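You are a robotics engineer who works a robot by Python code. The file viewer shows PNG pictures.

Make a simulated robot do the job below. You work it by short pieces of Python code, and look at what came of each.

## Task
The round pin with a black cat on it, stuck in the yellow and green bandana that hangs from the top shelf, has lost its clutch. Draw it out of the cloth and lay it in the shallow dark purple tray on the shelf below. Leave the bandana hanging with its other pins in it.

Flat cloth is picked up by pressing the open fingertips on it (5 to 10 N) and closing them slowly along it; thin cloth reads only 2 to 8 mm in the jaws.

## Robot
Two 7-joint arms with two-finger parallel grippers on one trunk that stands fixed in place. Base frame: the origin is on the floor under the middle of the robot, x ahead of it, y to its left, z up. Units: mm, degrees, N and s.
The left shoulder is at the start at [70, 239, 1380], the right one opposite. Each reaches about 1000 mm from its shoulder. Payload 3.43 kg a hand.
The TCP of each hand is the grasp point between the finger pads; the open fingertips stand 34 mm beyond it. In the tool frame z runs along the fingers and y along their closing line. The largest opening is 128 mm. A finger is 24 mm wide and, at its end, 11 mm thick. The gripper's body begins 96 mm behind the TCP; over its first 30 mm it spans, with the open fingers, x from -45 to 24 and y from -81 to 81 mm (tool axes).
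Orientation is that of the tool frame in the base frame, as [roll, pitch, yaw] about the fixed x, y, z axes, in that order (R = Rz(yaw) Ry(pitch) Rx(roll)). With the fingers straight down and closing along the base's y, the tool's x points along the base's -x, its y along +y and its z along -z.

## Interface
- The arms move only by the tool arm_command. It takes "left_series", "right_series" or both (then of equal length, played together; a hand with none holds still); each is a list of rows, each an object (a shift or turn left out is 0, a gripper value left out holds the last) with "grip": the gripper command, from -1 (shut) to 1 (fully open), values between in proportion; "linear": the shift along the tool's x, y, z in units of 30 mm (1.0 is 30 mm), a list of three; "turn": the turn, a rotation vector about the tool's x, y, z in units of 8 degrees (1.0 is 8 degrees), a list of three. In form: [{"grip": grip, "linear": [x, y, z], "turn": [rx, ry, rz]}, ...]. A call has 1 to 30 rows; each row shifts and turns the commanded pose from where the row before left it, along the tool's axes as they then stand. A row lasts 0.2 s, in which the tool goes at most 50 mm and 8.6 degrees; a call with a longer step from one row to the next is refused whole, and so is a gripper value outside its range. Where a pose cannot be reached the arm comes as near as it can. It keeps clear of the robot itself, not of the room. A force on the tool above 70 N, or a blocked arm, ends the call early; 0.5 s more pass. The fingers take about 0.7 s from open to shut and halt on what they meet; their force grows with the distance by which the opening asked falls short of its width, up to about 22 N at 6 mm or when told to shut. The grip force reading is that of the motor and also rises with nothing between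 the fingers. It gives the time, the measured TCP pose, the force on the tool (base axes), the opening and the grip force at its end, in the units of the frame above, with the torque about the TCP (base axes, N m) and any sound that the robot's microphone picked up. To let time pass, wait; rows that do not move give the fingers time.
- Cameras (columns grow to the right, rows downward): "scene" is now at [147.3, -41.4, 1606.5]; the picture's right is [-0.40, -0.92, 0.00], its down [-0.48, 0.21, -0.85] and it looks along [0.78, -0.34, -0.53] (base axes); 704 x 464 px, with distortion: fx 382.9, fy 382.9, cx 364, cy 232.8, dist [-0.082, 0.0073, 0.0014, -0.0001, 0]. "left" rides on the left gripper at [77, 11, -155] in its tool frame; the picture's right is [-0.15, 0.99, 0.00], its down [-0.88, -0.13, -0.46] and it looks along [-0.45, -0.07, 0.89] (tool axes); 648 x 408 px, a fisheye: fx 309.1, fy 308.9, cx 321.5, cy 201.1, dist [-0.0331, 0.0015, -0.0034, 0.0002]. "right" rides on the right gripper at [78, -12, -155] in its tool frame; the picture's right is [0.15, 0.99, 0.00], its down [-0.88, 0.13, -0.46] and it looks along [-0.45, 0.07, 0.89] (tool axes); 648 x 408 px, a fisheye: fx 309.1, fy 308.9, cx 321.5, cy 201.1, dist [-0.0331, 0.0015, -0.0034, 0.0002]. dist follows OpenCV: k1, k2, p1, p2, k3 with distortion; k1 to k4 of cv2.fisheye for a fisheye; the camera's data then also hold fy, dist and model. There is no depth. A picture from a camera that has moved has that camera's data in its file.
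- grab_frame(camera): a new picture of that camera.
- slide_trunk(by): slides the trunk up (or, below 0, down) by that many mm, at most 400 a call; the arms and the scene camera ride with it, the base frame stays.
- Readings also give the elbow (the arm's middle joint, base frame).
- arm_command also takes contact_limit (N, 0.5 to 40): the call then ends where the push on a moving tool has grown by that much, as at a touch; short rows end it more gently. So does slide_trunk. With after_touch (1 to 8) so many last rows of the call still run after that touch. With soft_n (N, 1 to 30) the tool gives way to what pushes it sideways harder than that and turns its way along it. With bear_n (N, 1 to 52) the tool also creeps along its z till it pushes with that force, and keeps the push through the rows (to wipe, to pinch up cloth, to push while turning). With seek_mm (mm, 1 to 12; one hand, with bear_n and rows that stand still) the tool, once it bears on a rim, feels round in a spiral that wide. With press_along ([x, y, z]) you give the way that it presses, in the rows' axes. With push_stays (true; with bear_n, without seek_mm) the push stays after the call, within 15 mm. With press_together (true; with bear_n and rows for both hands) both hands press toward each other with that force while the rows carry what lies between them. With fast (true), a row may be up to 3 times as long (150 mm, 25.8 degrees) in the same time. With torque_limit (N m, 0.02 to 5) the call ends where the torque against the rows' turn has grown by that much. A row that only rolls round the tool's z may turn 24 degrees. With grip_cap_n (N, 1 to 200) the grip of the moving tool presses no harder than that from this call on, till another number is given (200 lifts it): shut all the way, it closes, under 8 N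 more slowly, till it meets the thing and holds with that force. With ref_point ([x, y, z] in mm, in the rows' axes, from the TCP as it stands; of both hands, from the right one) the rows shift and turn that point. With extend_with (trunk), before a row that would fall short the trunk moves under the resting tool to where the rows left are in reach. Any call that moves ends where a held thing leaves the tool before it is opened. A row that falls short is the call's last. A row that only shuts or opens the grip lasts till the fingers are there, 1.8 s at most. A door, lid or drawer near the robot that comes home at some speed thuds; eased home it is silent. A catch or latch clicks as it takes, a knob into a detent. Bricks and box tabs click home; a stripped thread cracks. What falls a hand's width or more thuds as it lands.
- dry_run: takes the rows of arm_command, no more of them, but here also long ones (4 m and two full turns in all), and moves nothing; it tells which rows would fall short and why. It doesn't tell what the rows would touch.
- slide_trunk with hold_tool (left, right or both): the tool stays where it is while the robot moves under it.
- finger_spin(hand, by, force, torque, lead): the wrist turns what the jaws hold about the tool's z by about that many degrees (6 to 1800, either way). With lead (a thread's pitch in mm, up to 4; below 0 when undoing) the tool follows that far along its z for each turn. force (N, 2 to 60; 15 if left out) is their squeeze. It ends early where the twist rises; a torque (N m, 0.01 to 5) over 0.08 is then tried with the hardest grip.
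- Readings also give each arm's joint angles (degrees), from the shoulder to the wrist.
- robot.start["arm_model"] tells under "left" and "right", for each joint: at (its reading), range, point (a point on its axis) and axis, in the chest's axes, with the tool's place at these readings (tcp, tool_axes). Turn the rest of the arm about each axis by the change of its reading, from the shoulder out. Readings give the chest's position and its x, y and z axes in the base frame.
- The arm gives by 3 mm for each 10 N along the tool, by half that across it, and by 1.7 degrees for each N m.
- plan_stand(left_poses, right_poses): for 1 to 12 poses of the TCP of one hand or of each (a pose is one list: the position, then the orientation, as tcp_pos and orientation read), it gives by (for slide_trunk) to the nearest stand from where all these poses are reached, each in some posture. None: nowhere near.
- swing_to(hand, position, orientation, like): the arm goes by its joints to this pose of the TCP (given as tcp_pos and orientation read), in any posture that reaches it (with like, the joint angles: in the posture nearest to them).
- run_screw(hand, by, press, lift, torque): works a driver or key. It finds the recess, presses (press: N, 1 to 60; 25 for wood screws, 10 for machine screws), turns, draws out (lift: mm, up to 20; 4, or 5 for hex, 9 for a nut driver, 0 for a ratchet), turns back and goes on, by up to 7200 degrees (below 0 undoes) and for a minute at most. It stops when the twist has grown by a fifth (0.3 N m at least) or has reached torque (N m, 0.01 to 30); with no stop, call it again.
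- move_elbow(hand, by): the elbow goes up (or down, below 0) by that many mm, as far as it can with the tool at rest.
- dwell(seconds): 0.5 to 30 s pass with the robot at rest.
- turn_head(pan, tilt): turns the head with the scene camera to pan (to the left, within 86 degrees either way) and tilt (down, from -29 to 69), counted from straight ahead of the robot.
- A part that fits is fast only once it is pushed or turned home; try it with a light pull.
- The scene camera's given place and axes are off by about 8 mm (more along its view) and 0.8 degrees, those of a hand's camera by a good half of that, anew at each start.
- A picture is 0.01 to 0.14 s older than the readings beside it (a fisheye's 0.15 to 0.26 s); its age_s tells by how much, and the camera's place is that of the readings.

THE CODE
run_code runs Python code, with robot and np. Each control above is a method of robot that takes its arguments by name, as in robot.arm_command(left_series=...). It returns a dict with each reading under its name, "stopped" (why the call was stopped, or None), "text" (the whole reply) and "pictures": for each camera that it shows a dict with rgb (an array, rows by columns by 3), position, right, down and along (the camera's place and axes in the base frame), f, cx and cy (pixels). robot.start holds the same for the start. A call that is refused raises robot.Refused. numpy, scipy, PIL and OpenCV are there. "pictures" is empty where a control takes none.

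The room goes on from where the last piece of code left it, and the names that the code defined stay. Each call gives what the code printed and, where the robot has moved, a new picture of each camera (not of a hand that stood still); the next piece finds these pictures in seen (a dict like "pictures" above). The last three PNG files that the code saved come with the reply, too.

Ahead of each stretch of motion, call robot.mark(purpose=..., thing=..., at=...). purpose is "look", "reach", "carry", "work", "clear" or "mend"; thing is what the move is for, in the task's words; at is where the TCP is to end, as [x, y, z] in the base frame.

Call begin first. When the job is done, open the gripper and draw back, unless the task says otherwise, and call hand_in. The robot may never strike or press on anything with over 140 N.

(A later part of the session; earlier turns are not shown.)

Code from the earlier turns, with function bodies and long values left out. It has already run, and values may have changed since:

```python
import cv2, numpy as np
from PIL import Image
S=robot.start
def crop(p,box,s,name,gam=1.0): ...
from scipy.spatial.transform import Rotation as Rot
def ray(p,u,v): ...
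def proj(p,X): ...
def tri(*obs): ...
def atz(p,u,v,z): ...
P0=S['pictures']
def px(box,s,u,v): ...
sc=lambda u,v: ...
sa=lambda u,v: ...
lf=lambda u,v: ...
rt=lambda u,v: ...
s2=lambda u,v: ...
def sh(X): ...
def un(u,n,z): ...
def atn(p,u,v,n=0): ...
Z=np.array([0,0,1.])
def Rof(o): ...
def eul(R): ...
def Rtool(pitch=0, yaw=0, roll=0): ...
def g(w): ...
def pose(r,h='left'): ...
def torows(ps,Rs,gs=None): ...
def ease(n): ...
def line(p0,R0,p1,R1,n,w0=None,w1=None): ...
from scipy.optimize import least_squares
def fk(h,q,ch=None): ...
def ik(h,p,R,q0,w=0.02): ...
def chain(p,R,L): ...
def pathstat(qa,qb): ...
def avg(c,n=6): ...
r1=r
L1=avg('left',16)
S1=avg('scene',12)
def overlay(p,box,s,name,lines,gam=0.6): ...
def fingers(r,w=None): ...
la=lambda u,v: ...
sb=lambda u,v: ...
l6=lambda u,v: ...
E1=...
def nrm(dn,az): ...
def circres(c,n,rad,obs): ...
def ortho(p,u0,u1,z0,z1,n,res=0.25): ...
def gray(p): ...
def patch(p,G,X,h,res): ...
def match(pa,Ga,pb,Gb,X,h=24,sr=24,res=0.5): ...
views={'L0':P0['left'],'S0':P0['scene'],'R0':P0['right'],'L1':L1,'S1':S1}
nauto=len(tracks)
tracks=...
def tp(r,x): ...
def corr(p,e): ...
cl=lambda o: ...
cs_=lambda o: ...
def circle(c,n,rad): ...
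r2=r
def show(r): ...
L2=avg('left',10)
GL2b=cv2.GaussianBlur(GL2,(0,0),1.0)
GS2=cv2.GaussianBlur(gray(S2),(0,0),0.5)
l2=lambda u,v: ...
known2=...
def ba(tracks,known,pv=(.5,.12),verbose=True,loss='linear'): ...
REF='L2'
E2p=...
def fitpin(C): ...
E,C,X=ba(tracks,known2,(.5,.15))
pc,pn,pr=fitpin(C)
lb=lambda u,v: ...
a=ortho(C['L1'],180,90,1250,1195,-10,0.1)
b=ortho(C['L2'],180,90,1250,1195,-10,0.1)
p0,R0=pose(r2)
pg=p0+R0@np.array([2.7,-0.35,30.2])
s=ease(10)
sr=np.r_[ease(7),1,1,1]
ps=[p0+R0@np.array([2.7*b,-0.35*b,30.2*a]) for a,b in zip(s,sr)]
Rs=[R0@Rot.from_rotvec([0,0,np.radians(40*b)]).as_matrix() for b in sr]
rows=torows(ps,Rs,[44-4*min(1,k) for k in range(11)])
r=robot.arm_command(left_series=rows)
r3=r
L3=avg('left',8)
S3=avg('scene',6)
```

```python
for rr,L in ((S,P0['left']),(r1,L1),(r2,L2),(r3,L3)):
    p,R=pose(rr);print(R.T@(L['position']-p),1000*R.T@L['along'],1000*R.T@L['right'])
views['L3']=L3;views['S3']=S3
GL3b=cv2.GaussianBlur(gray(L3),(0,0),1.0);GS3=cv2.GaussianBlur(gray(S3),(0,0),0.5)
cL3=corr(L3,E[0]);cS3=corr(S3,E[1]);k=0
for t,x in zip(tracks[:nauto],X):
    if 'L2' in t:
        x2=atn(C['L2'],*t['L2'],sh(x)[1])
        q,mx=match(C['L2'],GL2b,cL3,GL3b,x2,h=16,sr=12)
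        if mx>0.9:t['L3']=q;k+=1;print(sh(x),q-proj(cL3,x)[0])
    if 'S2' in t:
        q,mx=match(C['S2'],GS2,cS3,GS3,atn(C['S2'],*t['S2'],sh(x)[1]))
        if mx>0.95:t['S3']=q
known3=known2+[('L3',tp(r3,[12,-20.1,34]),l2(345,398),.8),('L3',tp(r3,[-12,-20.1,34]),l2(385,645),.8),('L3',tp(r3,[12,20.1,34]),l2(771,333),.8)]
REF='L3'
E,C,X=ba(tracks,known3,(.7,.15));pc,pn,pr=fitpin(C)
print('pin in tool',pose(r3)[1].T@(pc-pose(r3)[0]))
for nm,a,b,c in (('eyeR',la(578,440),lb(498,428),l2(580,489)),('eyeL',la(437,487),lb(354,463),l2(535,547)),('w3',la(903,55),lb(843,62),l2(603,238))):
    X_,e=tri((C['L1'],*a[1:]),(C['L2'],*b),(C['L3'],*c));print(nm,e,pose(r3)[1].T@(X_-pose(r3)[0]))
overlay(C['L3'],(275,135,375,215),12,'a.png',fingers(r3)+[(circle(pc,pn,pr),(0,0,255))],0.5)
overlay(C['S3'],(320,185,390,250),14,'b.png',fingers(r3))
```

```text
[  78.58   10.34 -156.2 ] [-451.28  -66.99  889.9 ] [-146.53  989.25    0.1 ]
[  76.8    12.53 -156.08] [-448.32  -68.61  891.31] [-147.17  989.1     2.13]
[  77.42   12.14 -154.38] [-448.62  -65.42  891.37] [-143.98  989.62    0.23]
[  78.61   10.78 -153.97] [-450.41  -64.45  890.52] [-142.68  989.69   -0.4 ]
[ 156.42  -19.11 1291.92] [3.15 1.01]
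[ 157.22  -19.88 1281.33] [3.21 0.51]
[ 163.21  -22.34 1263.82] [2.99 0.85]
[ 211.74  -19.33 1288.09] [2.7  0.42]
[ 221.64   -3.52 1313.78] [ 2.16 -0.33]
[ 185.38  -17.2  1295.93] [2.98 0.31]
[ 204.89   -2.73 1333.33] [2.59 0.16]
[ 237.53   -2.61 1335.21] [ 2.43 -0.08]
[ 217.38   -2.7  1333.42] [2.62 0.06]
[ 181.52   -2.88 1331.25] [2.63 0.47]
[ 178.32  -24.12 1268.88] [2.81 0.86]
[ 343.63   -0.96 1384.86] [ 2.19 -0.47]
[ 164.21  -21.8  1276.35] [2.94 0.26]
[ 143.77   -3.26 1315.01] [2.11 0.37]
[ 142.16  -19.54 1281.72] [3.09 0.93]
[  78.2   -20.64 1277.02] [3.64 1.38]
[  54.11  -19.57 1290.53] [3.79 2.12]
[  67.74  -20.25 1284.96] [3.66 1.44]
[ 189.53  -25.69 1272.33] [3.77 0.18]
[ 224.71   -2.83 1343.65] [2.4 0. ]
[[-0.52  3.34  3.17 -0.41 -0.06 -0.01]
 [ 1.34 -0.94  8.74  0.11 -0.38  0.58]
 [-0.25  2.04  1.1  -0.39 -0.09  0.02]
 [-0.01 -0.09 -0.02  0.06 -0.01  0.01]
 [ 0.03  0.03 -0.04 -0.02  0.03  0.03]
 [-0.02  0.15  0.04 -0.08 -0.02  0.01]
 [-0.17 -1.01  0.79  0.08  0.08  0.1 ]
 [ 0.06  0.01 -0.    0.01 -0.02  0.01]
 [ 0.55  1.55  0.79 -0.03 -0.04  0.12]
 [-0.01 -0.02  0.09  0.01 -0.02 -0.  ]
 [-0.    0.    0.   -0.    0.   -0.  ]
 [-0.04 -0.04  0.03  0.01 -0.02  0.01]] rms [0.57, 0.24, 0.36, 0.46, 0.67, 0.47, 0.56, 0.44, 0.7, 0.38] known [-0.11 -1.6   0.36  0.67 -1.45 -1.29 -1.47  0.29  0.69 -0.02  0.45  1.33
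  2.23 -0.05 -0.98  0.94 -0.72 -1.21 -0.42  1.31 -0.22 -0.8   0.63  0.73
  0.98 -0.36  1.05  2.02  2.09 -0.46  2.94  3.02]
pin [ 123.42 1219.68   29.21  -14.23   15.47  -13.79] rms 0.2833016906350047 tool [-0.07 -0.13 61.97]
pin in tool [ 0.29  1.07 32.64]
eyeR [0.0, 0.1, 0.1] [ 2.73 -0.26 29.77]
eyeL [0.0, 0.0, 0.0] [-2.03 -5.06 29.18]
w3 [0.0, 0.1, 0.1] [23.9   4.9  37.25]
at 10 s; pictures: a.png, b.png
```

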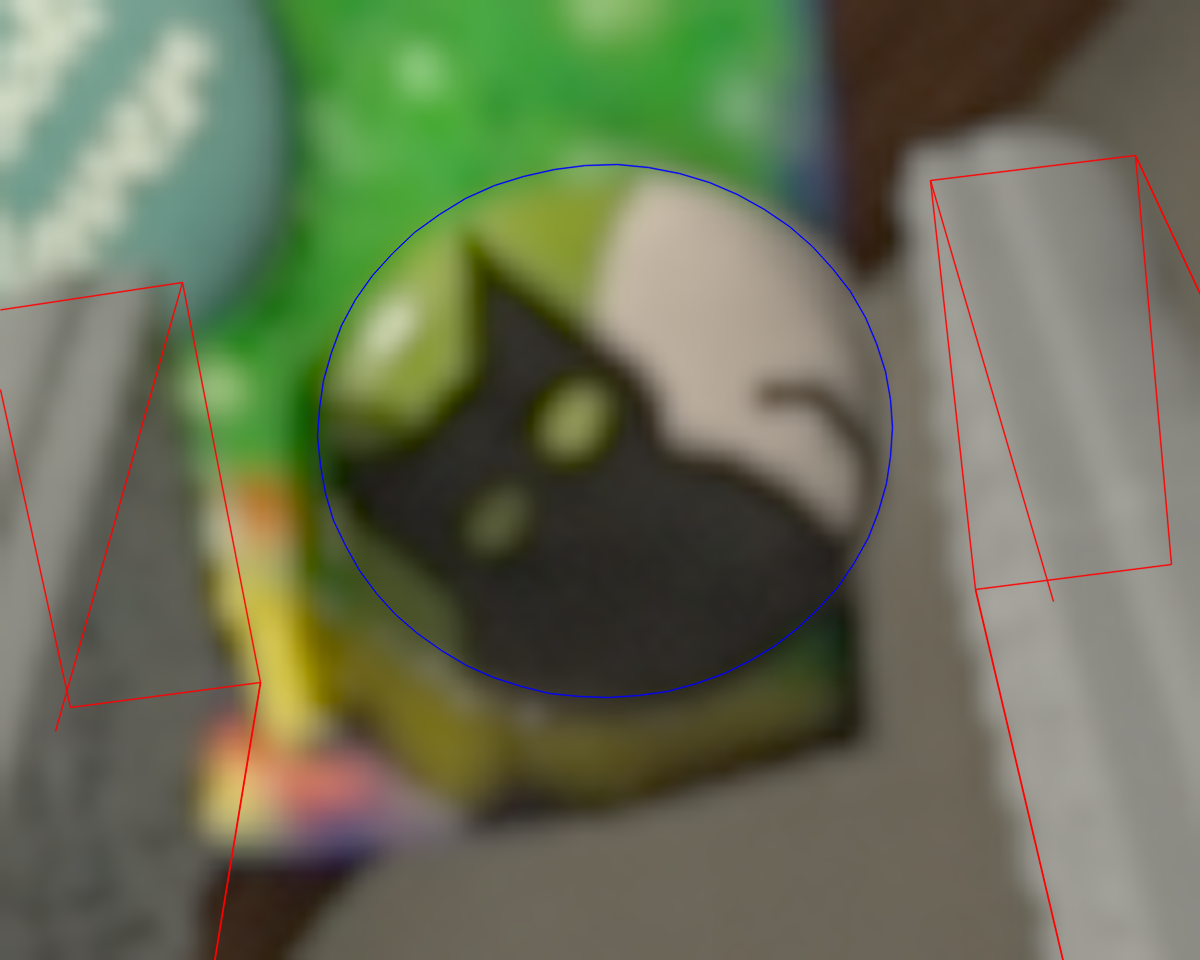

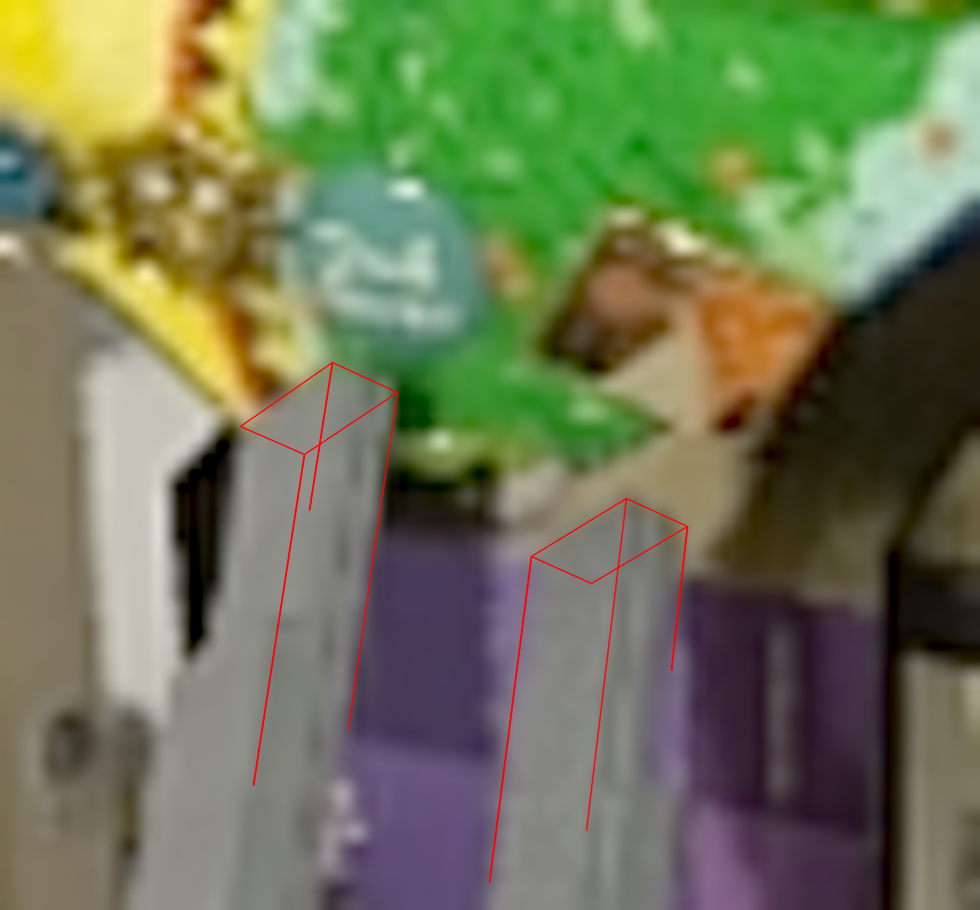

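```python
RD={'L0':S,'L1':r1,'L2':r2,'L3':r3}
Bof=lambda p:np.stack([p['right'],p['down'],p['along']],1)
mt=np.mean([pose(RD[k])[1].T@(views[k]['position']-pose(RD[k])[0]) for k in RD],0)
mR=Rot.from_matrix([pose(RD[k])[1].T@Bof(views[k]) for k in RD]).mean().as_matrix()
def toolpose(r,L):
    p,R=pose(r);R2=Bof(L)@mR.T;Rm=Rot.from_matrix([R,R2]).mean().as_matrix();return (p+L['position']-Rm@mt)/2,Rm
def handcam(L,p,R,e):
    q=dict(L);q['position']=p+R@mt;q['right'],q['down'],q['along']=(R@mR).T;return corr(q,e)
KN=[(k,pose(RD['L'+k[1:]])[1].T@(Xk-pose(RD['L'+k[1:]])[0]),q,s) for k,Xk,q,s in known3]+[('S3',np.array([12,-20.1,34]),px((320,185),14,399,385),.6),('S3',np.array([12,20.1,34]),px((320,185),14,628,495),.8)]
def ba2(tracks,KN,pv=(.6,.1)):
    names=list(views);nv=len(names);TP={k:toolpose(RD[k],views[k]) for k in RD}
    X0=np.array([tri(*[(corr(views[k],E['LSR'.index(k[0])]),*v) for k,v in t.items()])[0] for t in tracks])
    idx={k:[i for i,t in enumerate(tracks) if k in t] for k in names};ob={k:np.array([tracks[i][k] for i in idx[k]],float) for k in names}
    def cams(x):
        E={'L':x[0:6],'S':x[6:12],'R':x[12:18]};C={};T={}
        for i,k in enumerate(names):
            d=x[18+6*i:24+6*i]
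            if k[0]=='L':
                p,R=TP[k];T[k]=(p+R@d[:3],R@Rot.from_rotvec(np.radians(d[3:])).as_matrix());C[k]=handcam(views[k],*T[k],E['L'])
            else:C[k]=corr(views[k],E[k[0]]+d)
        return C,T
    sig=np.r_[[2.5,2.5,3.5,.3,.3,.3],[4,4,7,.5,.5,.5],[2.5,2.5,3.5,.3,.3,.3],np.tile([pv[0]]*3+[pv[1]]*3,nv)]
    def f(x,parts=False):
        C,T=cams(x);X=x[len(sig):].reshape(-1,3)+X0;o=[x[:len(sig)]/sig]
        for k in names:
            if idx[k]:o.append(((proj(C[k],X[idx[k]])-ob[k])/(0.8 if k[1:]=='0' else 0.25)).ravel())
        for k,Xk,q,s in KN:
            p,R=T['L'+k[1:]];o.append((proj(C[k],p+R@Xk)[0]-q)/s)
        return o if parts else np.concatenate(o)
    x=np.zeros(len(sig)+X0.size)
    for it in range(6):
        r0=f(x);J=np.stack([(f(x+1e-3*e)-r0)/1e-3 for e in np.eye(len(x))],1)
        w=np.ones(len(r0)) if it<2 else 1/np.sqrt(1+(r0/2.5)**2)
        x=x-np.linalg.lstsq(J*w[:,None],r0*w,rcond=None)[0]
    o=f(x,True);print(x[:len(sig)].reshape(-1,6),'rms',[round(float(np.sqrt(np.mean(a**2))),2) for a in o[:-len(KN)]],'known',np.concatenate(o[-len(KN):]))
    return x[:18].reshape(3,6),*cams(x),x[len(sig):].reshape(-1,3)+X0
E,C,T,X=ba2(tracks,KN);pc,pn,pr=fitpin(C)
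print('pin in tool',T['L3'][1].T@(pc-T['L3'][0]),T['L3'][1].T@pn)
for nm,a,b,c in (('eyeR',la(578,440),lb(498,428),l2(580,489)),('dot3',la(58,218),lb(65,270),l2(398,540)),('w1',la(100,78),lb(105,122),l2(371,470)),('tip',la(440,795),lb(470,930),l2(750,680))):
    X_,e=tri((C['L1'],*a[1:]),(C['L2'],*b),(C['L3'],*c));print(nm,e,T['L3'][1].T@(X_-T['L3'][0]))
```

```text
[[-0.02  3.96  3.15 -0.31 -0.04  0.12]
 [ 1.94 -1.26  5.63  0.06 -0.43  0.63]
 [-0.16  1.95  0.94 -0.37 -0.07  0.02]
 [ 0.05 -0.03 -0.01  0.01  0.02  0.  ]
 [-0.    0.06 -0.03 -0.03  0.    0.02]
 [-0.01  0.1   0.03 -0.03 -0.01  0.  ]
 [ 0.59 -0.32  0.19 -0.06  0.01  0.06]
 [ 0.05 -0.02  0.02  0.01 -0.01  0.  ]
 [-2.08  0.04 -0.15  0.02  0.02  0.04]
 [ 0.01 -0.03  0.03  0.01 -0.   -0.01]
 [ 0.49 -0.14 -0.47  0.02 -0.06 -0.11]
 [-0.02 -0.04  0.02  0.   -0.01  0.01]] rms [0.62, 0.27, 0.36, 0.4, 0.67, 0.47, 0.56, 0.44, 0.63, 0.38] known [-0.25 -0.11  0.29  2.24 -0.96 -0.06 -1.03  1.55  1.03 -0.35  0.7   0.97
  2.08 -0.28 -0.27  0.13  0.04 -2.18 -0.15  0.28  0.04 -1.6   1.49  1.34
  1.46  0.19 -0.8  -0.07  0.45 -2.66  0.64  0.58 -0.23  0.24 -0.15 -0.26]
pin [ 123.6  1219.15   29.15  -14.11   15.53  -13.39] rms 0.29147663970492804 tool [-0.74 -0.22 62.08]
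pin in tool [-1.08  1.82 32.64] [ 0.  0. -1.]
eyeR [0.1, 0.1, 0.1] [ 1.33  0.53 29.79]
dot3 [0.1, 0.1, 0.2] [ -7.07 -19.    45.  ]
w1 [0.1, 0.2, 0.1] [ -0.26 -20.79  47.07]
tip [0.3, 0.3, 0.2] [-22.88  13.63  34.7 ]
at 10 s; pictures: none, as the robot has not moved
```

```python
p0,R0=pose(r3);d=np.array([-0.8,1.6,3.5])
robot.mark(purpose='reach',thing='round pin with a black cat',at=(p0+R0@d).tolist())
rows=[{'linear':(d*.6/30).tolist()},{'linear':(d*.4/30).tolist()},{'linear':[0,0,0]},{'grip':-1}]
r=robot.arm_command(left_series=rows,grip_cap_n=10);r4=r;show(r)
L4=avg('left',8);S4=avg('scene',6)
crop(L4,(240,100,400,240),7,'a.png',0.6)
crop(S4,(320,185,390,250),14,'b.png',0.6)
```

```text
None t 11.7 tcp [ 118.5   -37.92 1205.6 ] tip [ 125.59   -9.08 1222.16] z [ 0.75 -0.45  0.49] w 30.8 gf 8.2 F [-0.3, 0.6, 0.2] q [58.6, -11.8, -85.9, 53.7, -80.7, -52.2, -87.5] chest [6.1, -2.6, 1379.1] R [453.8, -563.3, 1432.5]
   left joints allow a turn about the tool's z of: [90.0, -260.0]
at 12 s; pictures: scene, left, a.png, b.png
```

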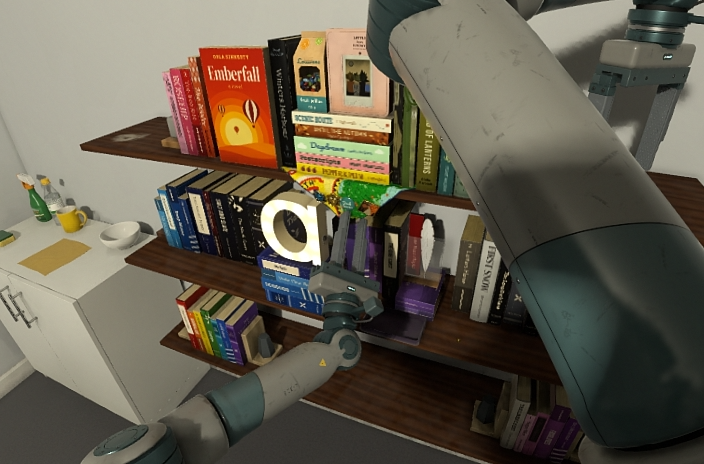

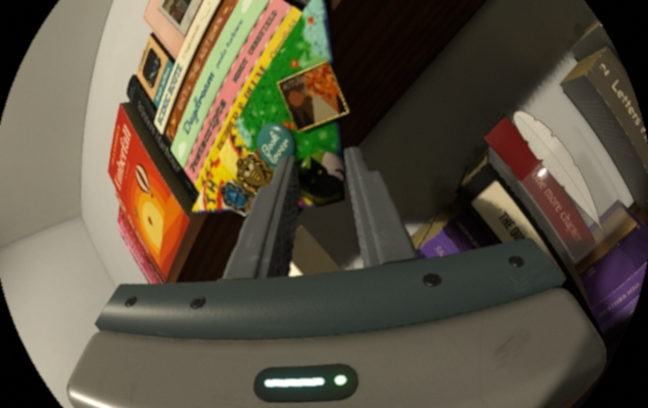

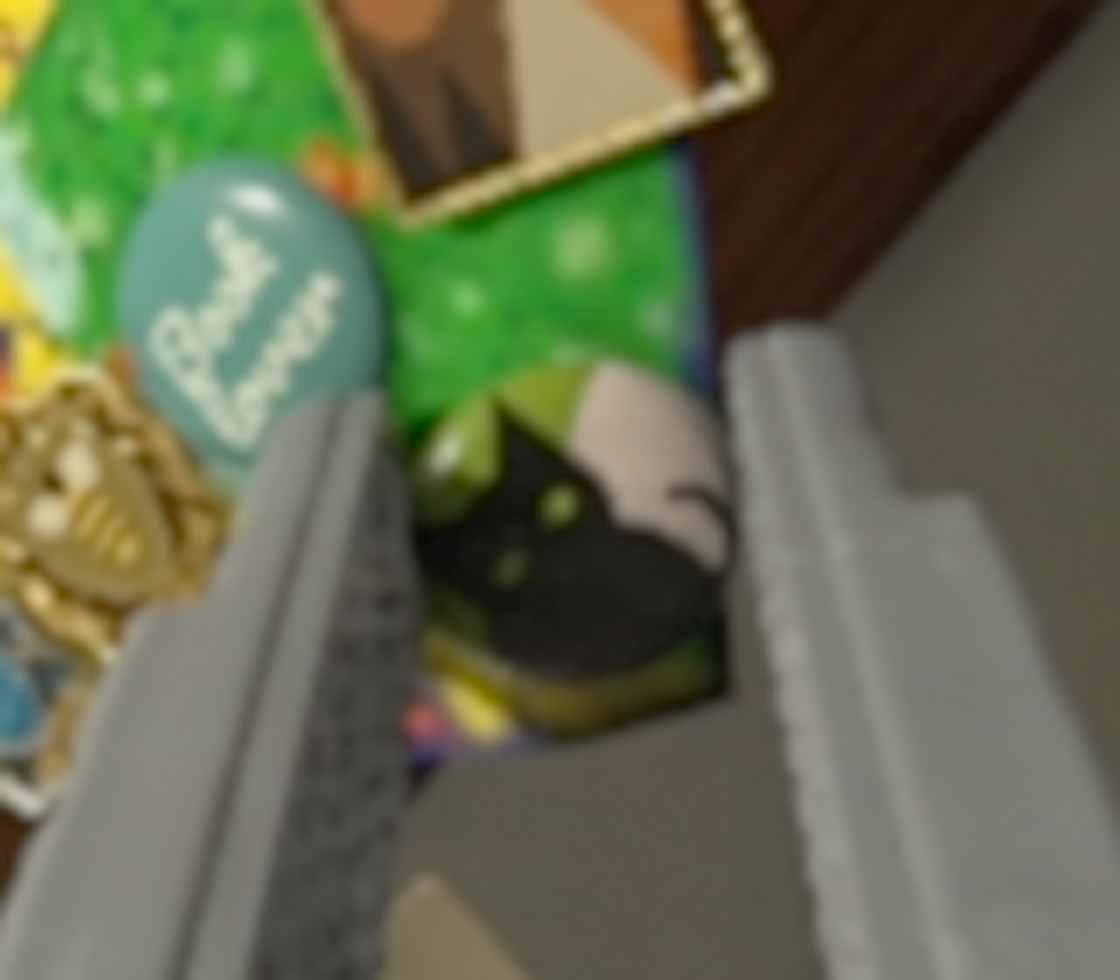

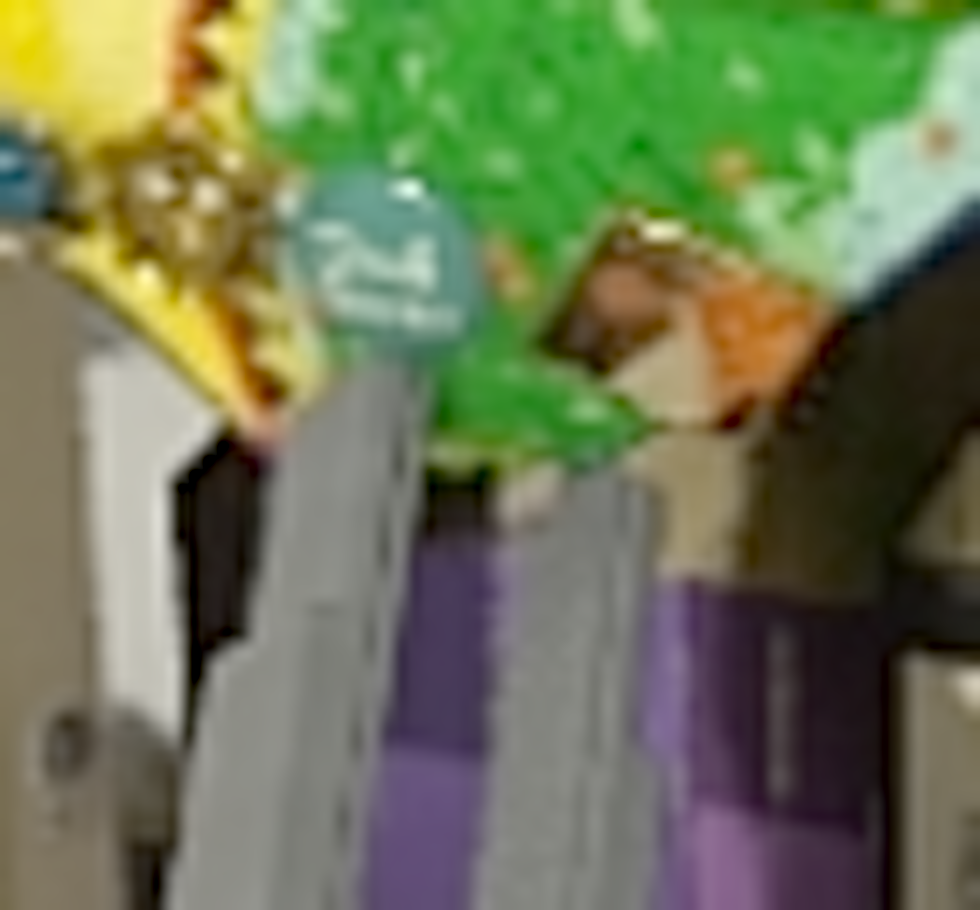

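```python
p0,R0=pose(r4);p1=p0-28*R0[:,2]
robot.mark(purpose='work',thing='round pin with a black cat',at=p1.tolist())
r=robot.arm_command(left_series=line(p0,R0,p1,R0,10),contact_limit=5);r5=r;show(r)
L5=avg('left',8);S5=avg('scene',6)
crop(L5,(220,70,420,240),6,'a.png',0.6)
crop(S5,(290,160,410,260),9,'b.png',0.6)
```

```text
None t 14.4 tcp [ 113.25  -62.41 1194.7 ] tip [ 120.34  -33.58 1211.26] z [ 0.75 -0.45  0.49] w 30.8 gf 8.1 F [0.6, -0.3, -0.2] q [56.9, -8.5, -87.2, 60.5, -79.0, -54.4, -91.3] chest [6.1, -2.5, 1379.1] R [453.9, -563.3, 1432.4]
   left joints allow a turn about the tool's z of: [80.0, -260.0]
at 14 s; pictures: scene, left, a.png, b.png
```

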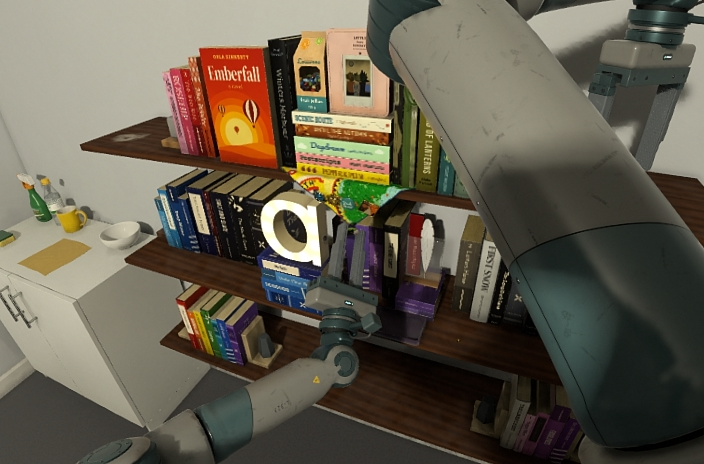

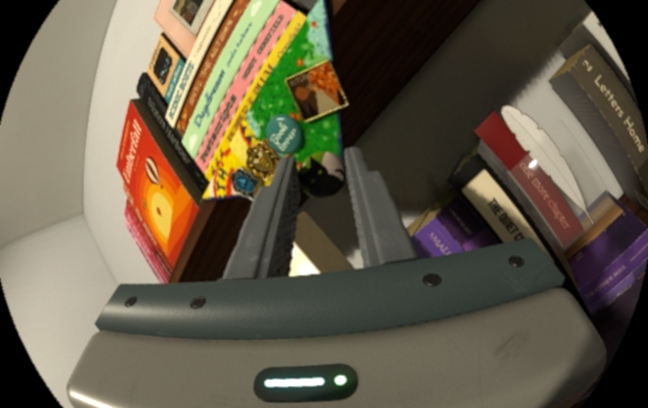

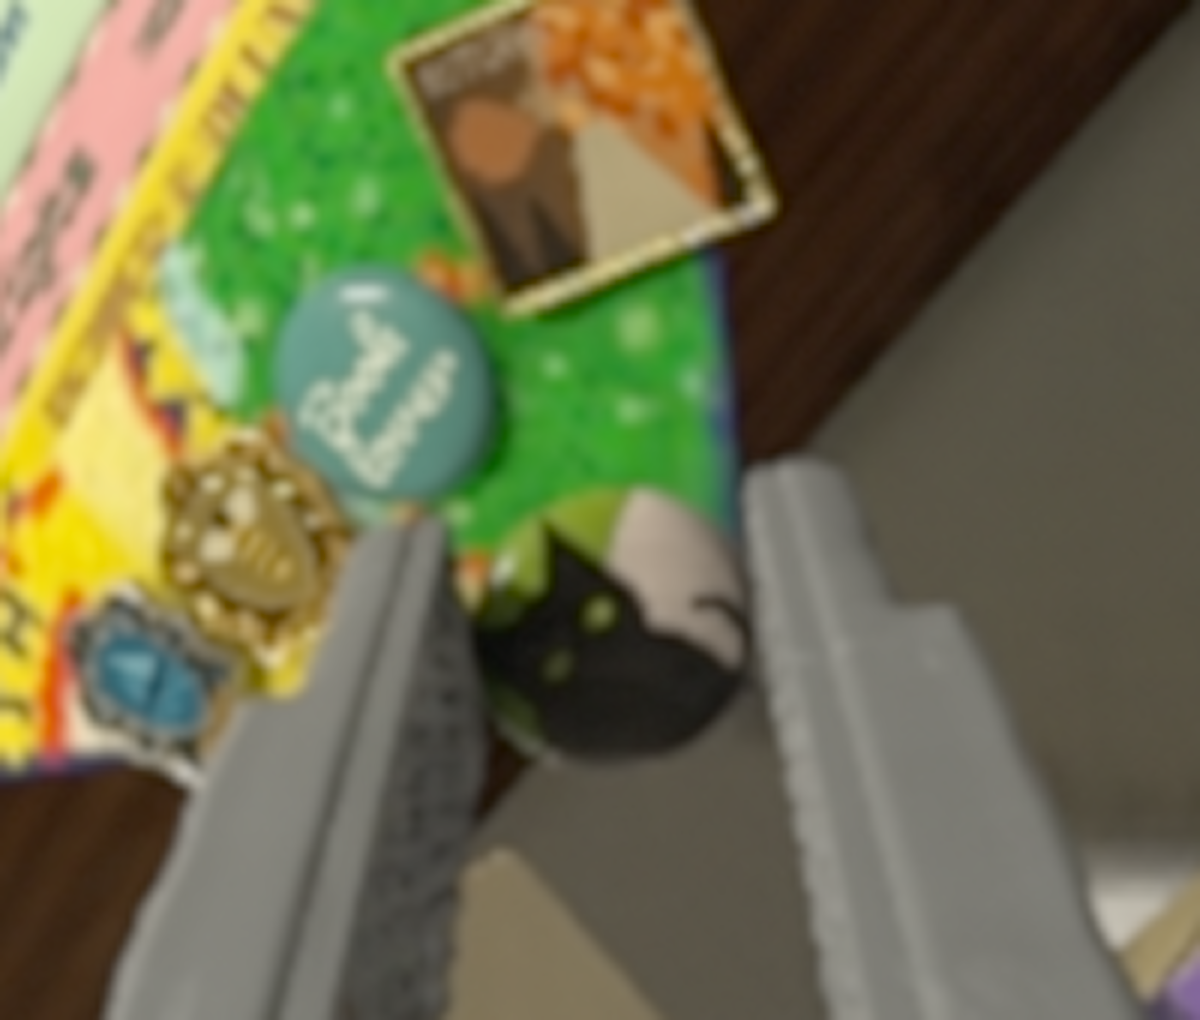

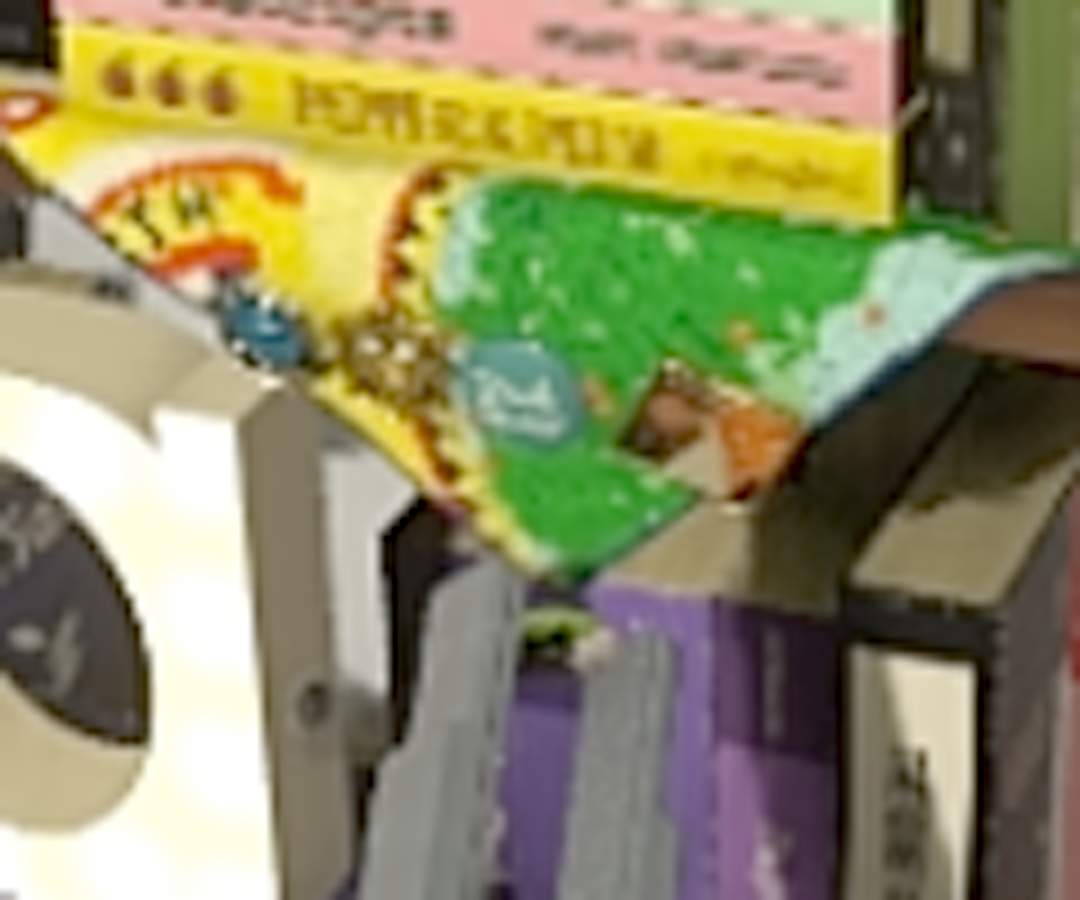

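```python
def tc(**k): 
    X_,e=tri(*[(C[n],*o[1:]) for n,o in k.items()]);return sh(X_),e
print('clutch',tc(S0=sc(916,799),L0=lf(262,153),R0=rt(313,175)))
print('FR',tc(S0=sc(757,812),L0=lf(428,163),R0=rt(535,278)))
print('FL',tc(S0=sc(521,738),L0=lf(675,325),R0=rt(703,530)))
print('BL',tc(S0=sc(570,654),R0=rt(548,625)))
print('BR',tc(S0=sc(792,715),R0=rt(365,390)))
print('blue',tc(S0=sc(388,706),L0=lf(818,448),R0=rt(775,668)))
print('purple top FR',tc(S0=sc(818,662),L0=lf(290,335)))
crop(S1,(345,270,465,360),9,'a.png',0.5)
q=np.array(r5['left_joint angles'])
for dz in (0,80,140):
  for pitch,yaw in ((40,-8),(45,-8),(50,-8),(55,-8)):
    R=Rtool(pitch,yaw,180);p=un(45,15,937)-32*R[:,2]
    q,e=ik('left',p+Z*dz,R,np.array([68,-15,-80,50,50,-50,-150.]));print(dz,pitch,yaw,q,round(e,1))
```

```text
clutch (array([-119.02,   23.  ,  919.52]), [1.5, 0.9, 1.3])
FR (array([-33.58, -25.16, 925.84]), [2.5, 2.9, 0.6])
FL (array([112.9 , -23.17, 929.  ]), [4.7, 5.6, 1.9])
BL (array([109.38,  58.26, 933.42]), [0.8, 0.8])
BR (array([-35.54,  57.46, 930.02]), [0.0, 0.0])
blue (array([205.92, -12.27, 922.03]), [1.2, 1.1, 0.6])
purple top FR (array([-47.29,  66.63, 970.91]), [1.6, 1.6])
0 40 -8 [  64.61  -22.78  -92.31   30.15   64.78  -24.11 -172.  ] 0.1
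0 45 -8 [  66.22  -23.    -92.22   30.91   66.24  -29.73 -172.  ] 9.0
0 50 -8 [  67.48  -23.    -91.54   31.85   66.95  -35.05 -172.  ] 20.1
0 55 -8 [  68.68  -23.    -91.26   32.62   68.01  -39.78 -172.  ] 32.6
80 40 -8 [  67.42  -17.72  -81.49   45.54   51.21  -36.74 -163.3 ] 0.0
80 45 -8 [  68.92  -20.9   -79.33   39.8    56.06  -41.63 -169.41] 0.0
80 50 -8 [  74.54  -23.    -89.86   35.16   70.49  -41.85 -170.54] 5.2
80 55 -8 [  75.81  -23.    -89.97   35.53   72.38  -46.07 -170.94] 19.0
140 40 -8 [  71.69  -16.12  -79.43   51.54   51.68  -42.63 -160.43] 0.0
140 45 -8 [  73.37  -19.13  -77.77   45.94   56.49  -47.27 -165.81] 0.0
140 50 -8 [  75.66  -23.    -76.89   38.05   61.7   -51.12 -171.45] 0.0
140 55 -8 [  81.66  -23.    -89.94   37.09   76.89  -49.9  -170.07] 13.1
at 14 s; pictures: a.png
```

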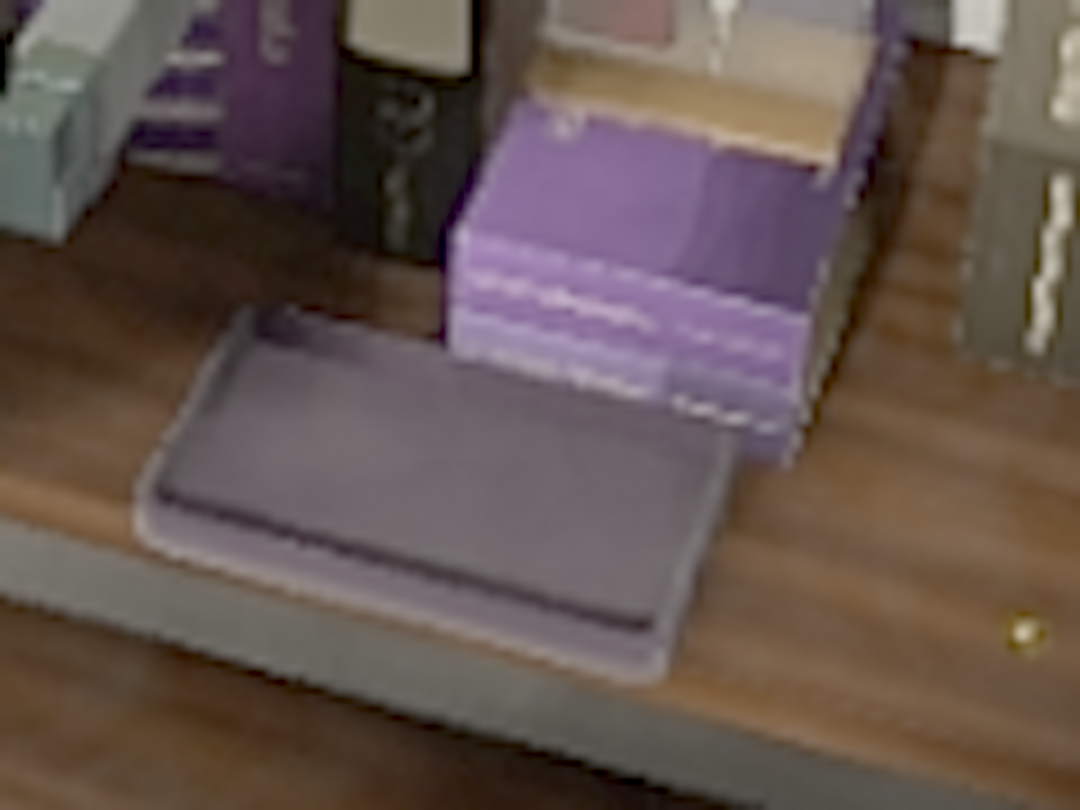

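```python
off=np.array([0,0,29.5])
def carry(r,pitch,tgt,n=18):
    p0,R0=pose(r);a=p0+R0@off;R1=Rtool(pitch,0,180)
    b=un(110,-85,1170);c=un(tgt[0],tgt[1]-25,1040);d=un(*tgt)
    s=ease(n);rv=Rot.from_matrix(R0.T@R1).as_rotvec()
    Rs=[R0@Rot.from_rotvec(rv*x).as_matrix() for x in s]
    ps=[(1-t)**3*a+3*t*(1-t)**2*b+3*t*t*(1-t)*c+t**3*d-R@off for t,R in zip(s,Rs)]
    return torows(ps,Rs),ps[-1],R1
for pitch in (38,41,43,45,47):
    rows,pe,R1=carry(r5,pitch,(55,10,960))
    print(pitch,robot.dry_run(left_series=rows+[{'linear':(R1.T@(-Z*10)/30).tolist()}]*3)['text'])
```

```text
38 every row is in reach
41 left hand would fall short: row 20 (row 20: the arm would meet the robot's body; short by 7.0 mm and 0.0 degrees; the last pose is in reach with the trunk moved by -150.0 mm; with extend_with the robot looks for a place from which the rows are in reach)
43 left hand would fall short: row 19, 20, 21 (row 19: the arm would meet the robot's body; short by 9.0 mm and 0.0 degrees; the last pose is in reach with the trunk moved by -50.0 mm; with extend_with the robot looks for a place from which the rows are in reach)
45 left hand would fall short: row 17, 19, 20, 21 (row 17: the arm would meet the robot's body; short by 4.0 mm and 1.0 degrees; the last pose is in reach with the trunk moved by -50.0 mm; with extend_with the robot looks for a place from which the rows are in reach)
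47 left hand would fall short: row 17, 19, 20, 21 (row 17: joint 2 at its end (1 is at the shoulder); short by 8.0 mm and 3.0 degrees; the last pose is in reach with the trunk moved by -100.0 mm; with extend_with the robot looks for a place from which the rows are in reach)
at 14 s; pictures: scene
```

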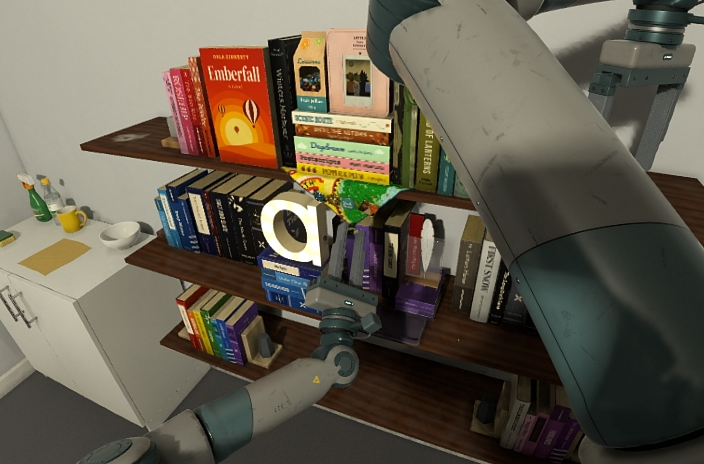

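```python
for pitch,u_,n_ in ((40,62,12),(39,60,12),(38,58,12),(41,64,10)):
    rows,pe,R1=carry(r5,pitch,(u_,n_,955))
    print(pitch,robot.dry_run(left_series=rows+[{'linear':(R1.T@(-Z*5)/30).tolist()}]*8)['text'])
t9=lambda u,v:px((345,270),9,u,v)
for z in (930,935):
    print([sh(atz(C['S1'],*t9(*a),z)) for a in ((140,490),(668,635),(738,425),(245,305))])
print([sh(atz(C['S1'],*t9(*a),918.5)) for a in ((140,540),(660,682),(400,618),(785,465),(1025,640))])
```

```text
40 left hand would fall short: row 22, 23, 24, 25, 26 (row 22: the arm would meet the robot's body; short by 3.0 mm and 0.0 degrees; the last pose is in reach with the trunk moved by -50.0 mm; with extend_with the robot looks for a place from which the rows are in reach)
39 left hand would fall short: row 23, 24, 25, 26 (row 23: the arm would meet the robot's body; short by 4.0 mm and 0.0 degrees; the last pose is in reach with the trunk moved by -50.0 mm; with extend_with the robot looks for a place from which the rows are in reach)
38 left hand would fall short: row 24, 25, 26 (row 24: the arm would meet the robot's body; short by 5.0 mm and 0.0 degrees; the last pose is in reach with the trunk moved by -150.0 mm; with extend_with the robot looks for a place from which the rows are in reach)
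41 left hand would fall short: row 23, 24, 25, 26 (row 23: the arm would meet the robot's body; short by 5.0 mm and 0.0 degrees; the last pose is in reach with the trunk moved by -50.0 mm; with extend_with the robot looks for a place from which the rows are in reach)
[array([113.99, -15.66, 930.  ]), array([-32.11, -16.85, 930.  ]), array([-31.38,  63.71, 930.  ]), array([112.53,  62.8 , 930.  ])]
[array([112.09, -20.23, 935.  ]), array([-32.93, -21.42, 935.  ]), array([-32.2 ,  58.55, 935.  ]), array([110.64,  57.64, 935.  ])]
[array([111.55, -22.44, 918.5 ]), array([-32.26, -22.59, 918.5 ]), array([ 37.3, -24.7, 918.5]), array([-45.3 ,  64.75, 918.5 ]), array([-118.42,   23.42,  918.5 ])]
at 14 s; pictures: scene
```

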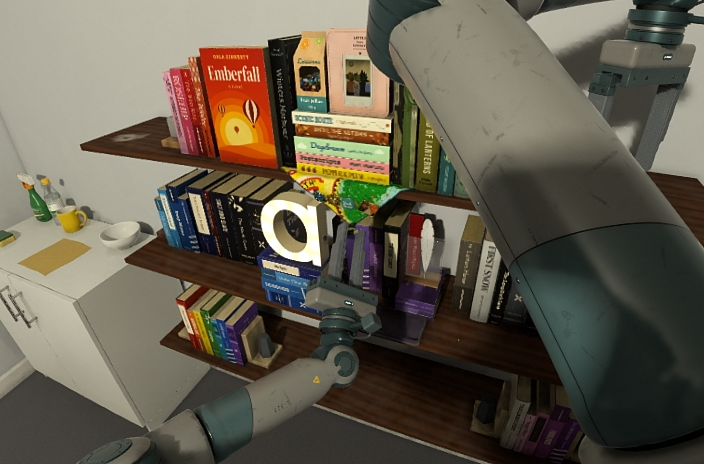

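```python
print(ik('right',pose(S,'right')[0]+Z*130,pose(S,'right')[1],np.array(S['right_joint angles'])))
p0,R0=pose(r5)
robot.mark(purpose='carry',thing='round pin with a black cat',at=(p0-130*Z).tolist())
r=robot.slide_trunk(by=-130,hold_tool='right');r6=r;show(r);print(r['right_wrist_force'],r['right_joint angles'],r['right_elbow'])
def carry(r,pitch,tgt,n=16):
    p0,R0=pose(r);a=p0+R0@off;R1=Rtool(pitch,0,180)
    b=un(95,-35,a[2]-15);c=un(tgt[0],tgt[1]-8,tgt[2]+60);d=un(*tgt)
    s=ease(n);rv=Rot.from_matrix(R0.T@R1).as_rotvec()
    Rs=[R0@Rot.from_rotvec(rv*x).as_matrix() for x in s]
    ps=[(1-t)**3*a+3*t*(1-t)**2*b+3*t*t*(1-t)*c+t**3*d-R@off for t,R in zip(s,Rs)]
    return torows(ps,Rs),ps[-1],R1
for pitch in (43,45,47,49):
    rows,pe,R1=carry(r6,pitch,(58,13,957))
    print(pitch,robot.dry_run(left_series=rows+[{'linear':(R1.T@(-Z*5)/30).tolist()}]*8)['text'])
```

```text
(array([129.94,  -1.26,  77.24,  73.26,  52.98, 111.22,  96.12]), np.float64(0.004666999575468385))
None t 17.0 tcp [ 111.9   -60.93 1062.5 ] tip [ 118.99  -32.1  1079.06] z [ 0.75 -0.45  0.49] w 30.8 gf 8.3 F [0.6, 0.3, -0.1] q [57.0, -8.6, -87.2, 60.3, -79.1, -54.4, -91.2] chest [5.7, -2.0, 1250.5] R [453.7, -563.4, 1432.4]
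[-0.4, 0.1, -0.1] [130.4, -1.8, 77.2, 74.5, 52.3, 110.8, 95.4] [391.7, -258.6, 1532.7]
43 every row is in reach
45 every row is in reach
47 every row is in reach
49 every row is in reach
at 17 s; pictures: scene, left
```

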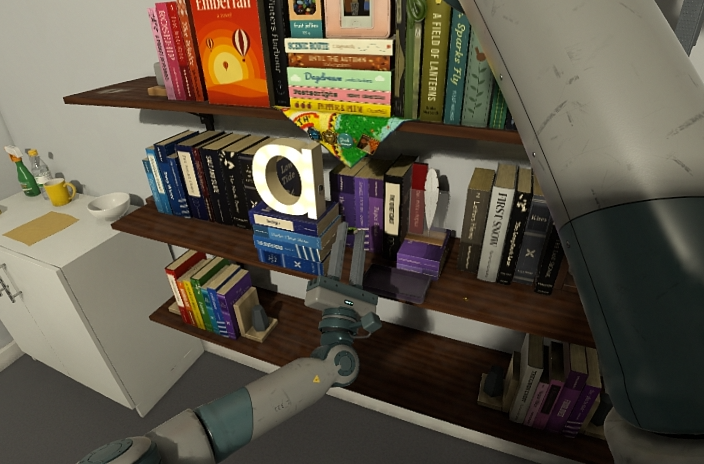

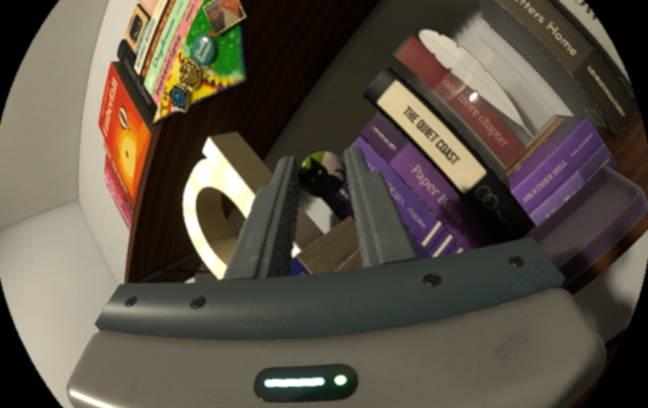

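```python
rows,pe,R1=carry(r6,48,(56,14,955),15)
print(robot.dry_run(left_series=rows+[{'linear':(R1.T@(-Z*5)/30).tolist()}]*7)['text'])
robot.mark(purpose='carry',thing='round pin with a black cat',at=pe.tolist())
r=robot.arm_command(left_series=rows);r7=r;show(r)
L7=avg('left',8);S7=avg('scene',6)
T7=toolpose(r7,L7);cL7=handcam(L7,*T7,E[0]);cS7=corr(S7,E[1])
tray=lambda z,i=0:np.array([un(112-i,-22+i,z),un(-33+i,-22+i,z),un(-33+i,58-i,z),un(112-i,58-i,z),un(112-i,-22+i,z)])
dens=lambda L:np.vstack([np.linspace(a,b,12) for a,b in zip(L[:-1],L[1:])])
overlay(cL7,(170,60,490,280),4,'a.png',[(dens(tray(935)),(255,0,0)),(dens(tray(921,4)),(0,255,0))],0.5)
overlay(cS7,(340,210,470,320),8,'b.png',[(dens(tray(935)),(255,0,0))]+fingers(r7),0.5)
print(sh(T7[0]+T7[1]@off))
```

```text
every row is in reach
None t 20.5 tcp [ 56.04  -6.92 977.7 ] tip [ 55.98  15.88 952.47] z [ 0.48 -0.47 -0.74] w 30.9 gf 10.3 F [-0.6, -0.2, 0.0] q [72.1, -20.9, -71.8, 46.7, 45.7, -55.7, -157.0] chest [5.9, -2.0, 1249.2] R [453.7, -563.2, 1432.3]
   left joints allow a turn about the tool's z of: [20.0, -40.0]
[ 54.91  13.12 955.84]
at 20 s; pictures: scene, left, a.png, b.png
```

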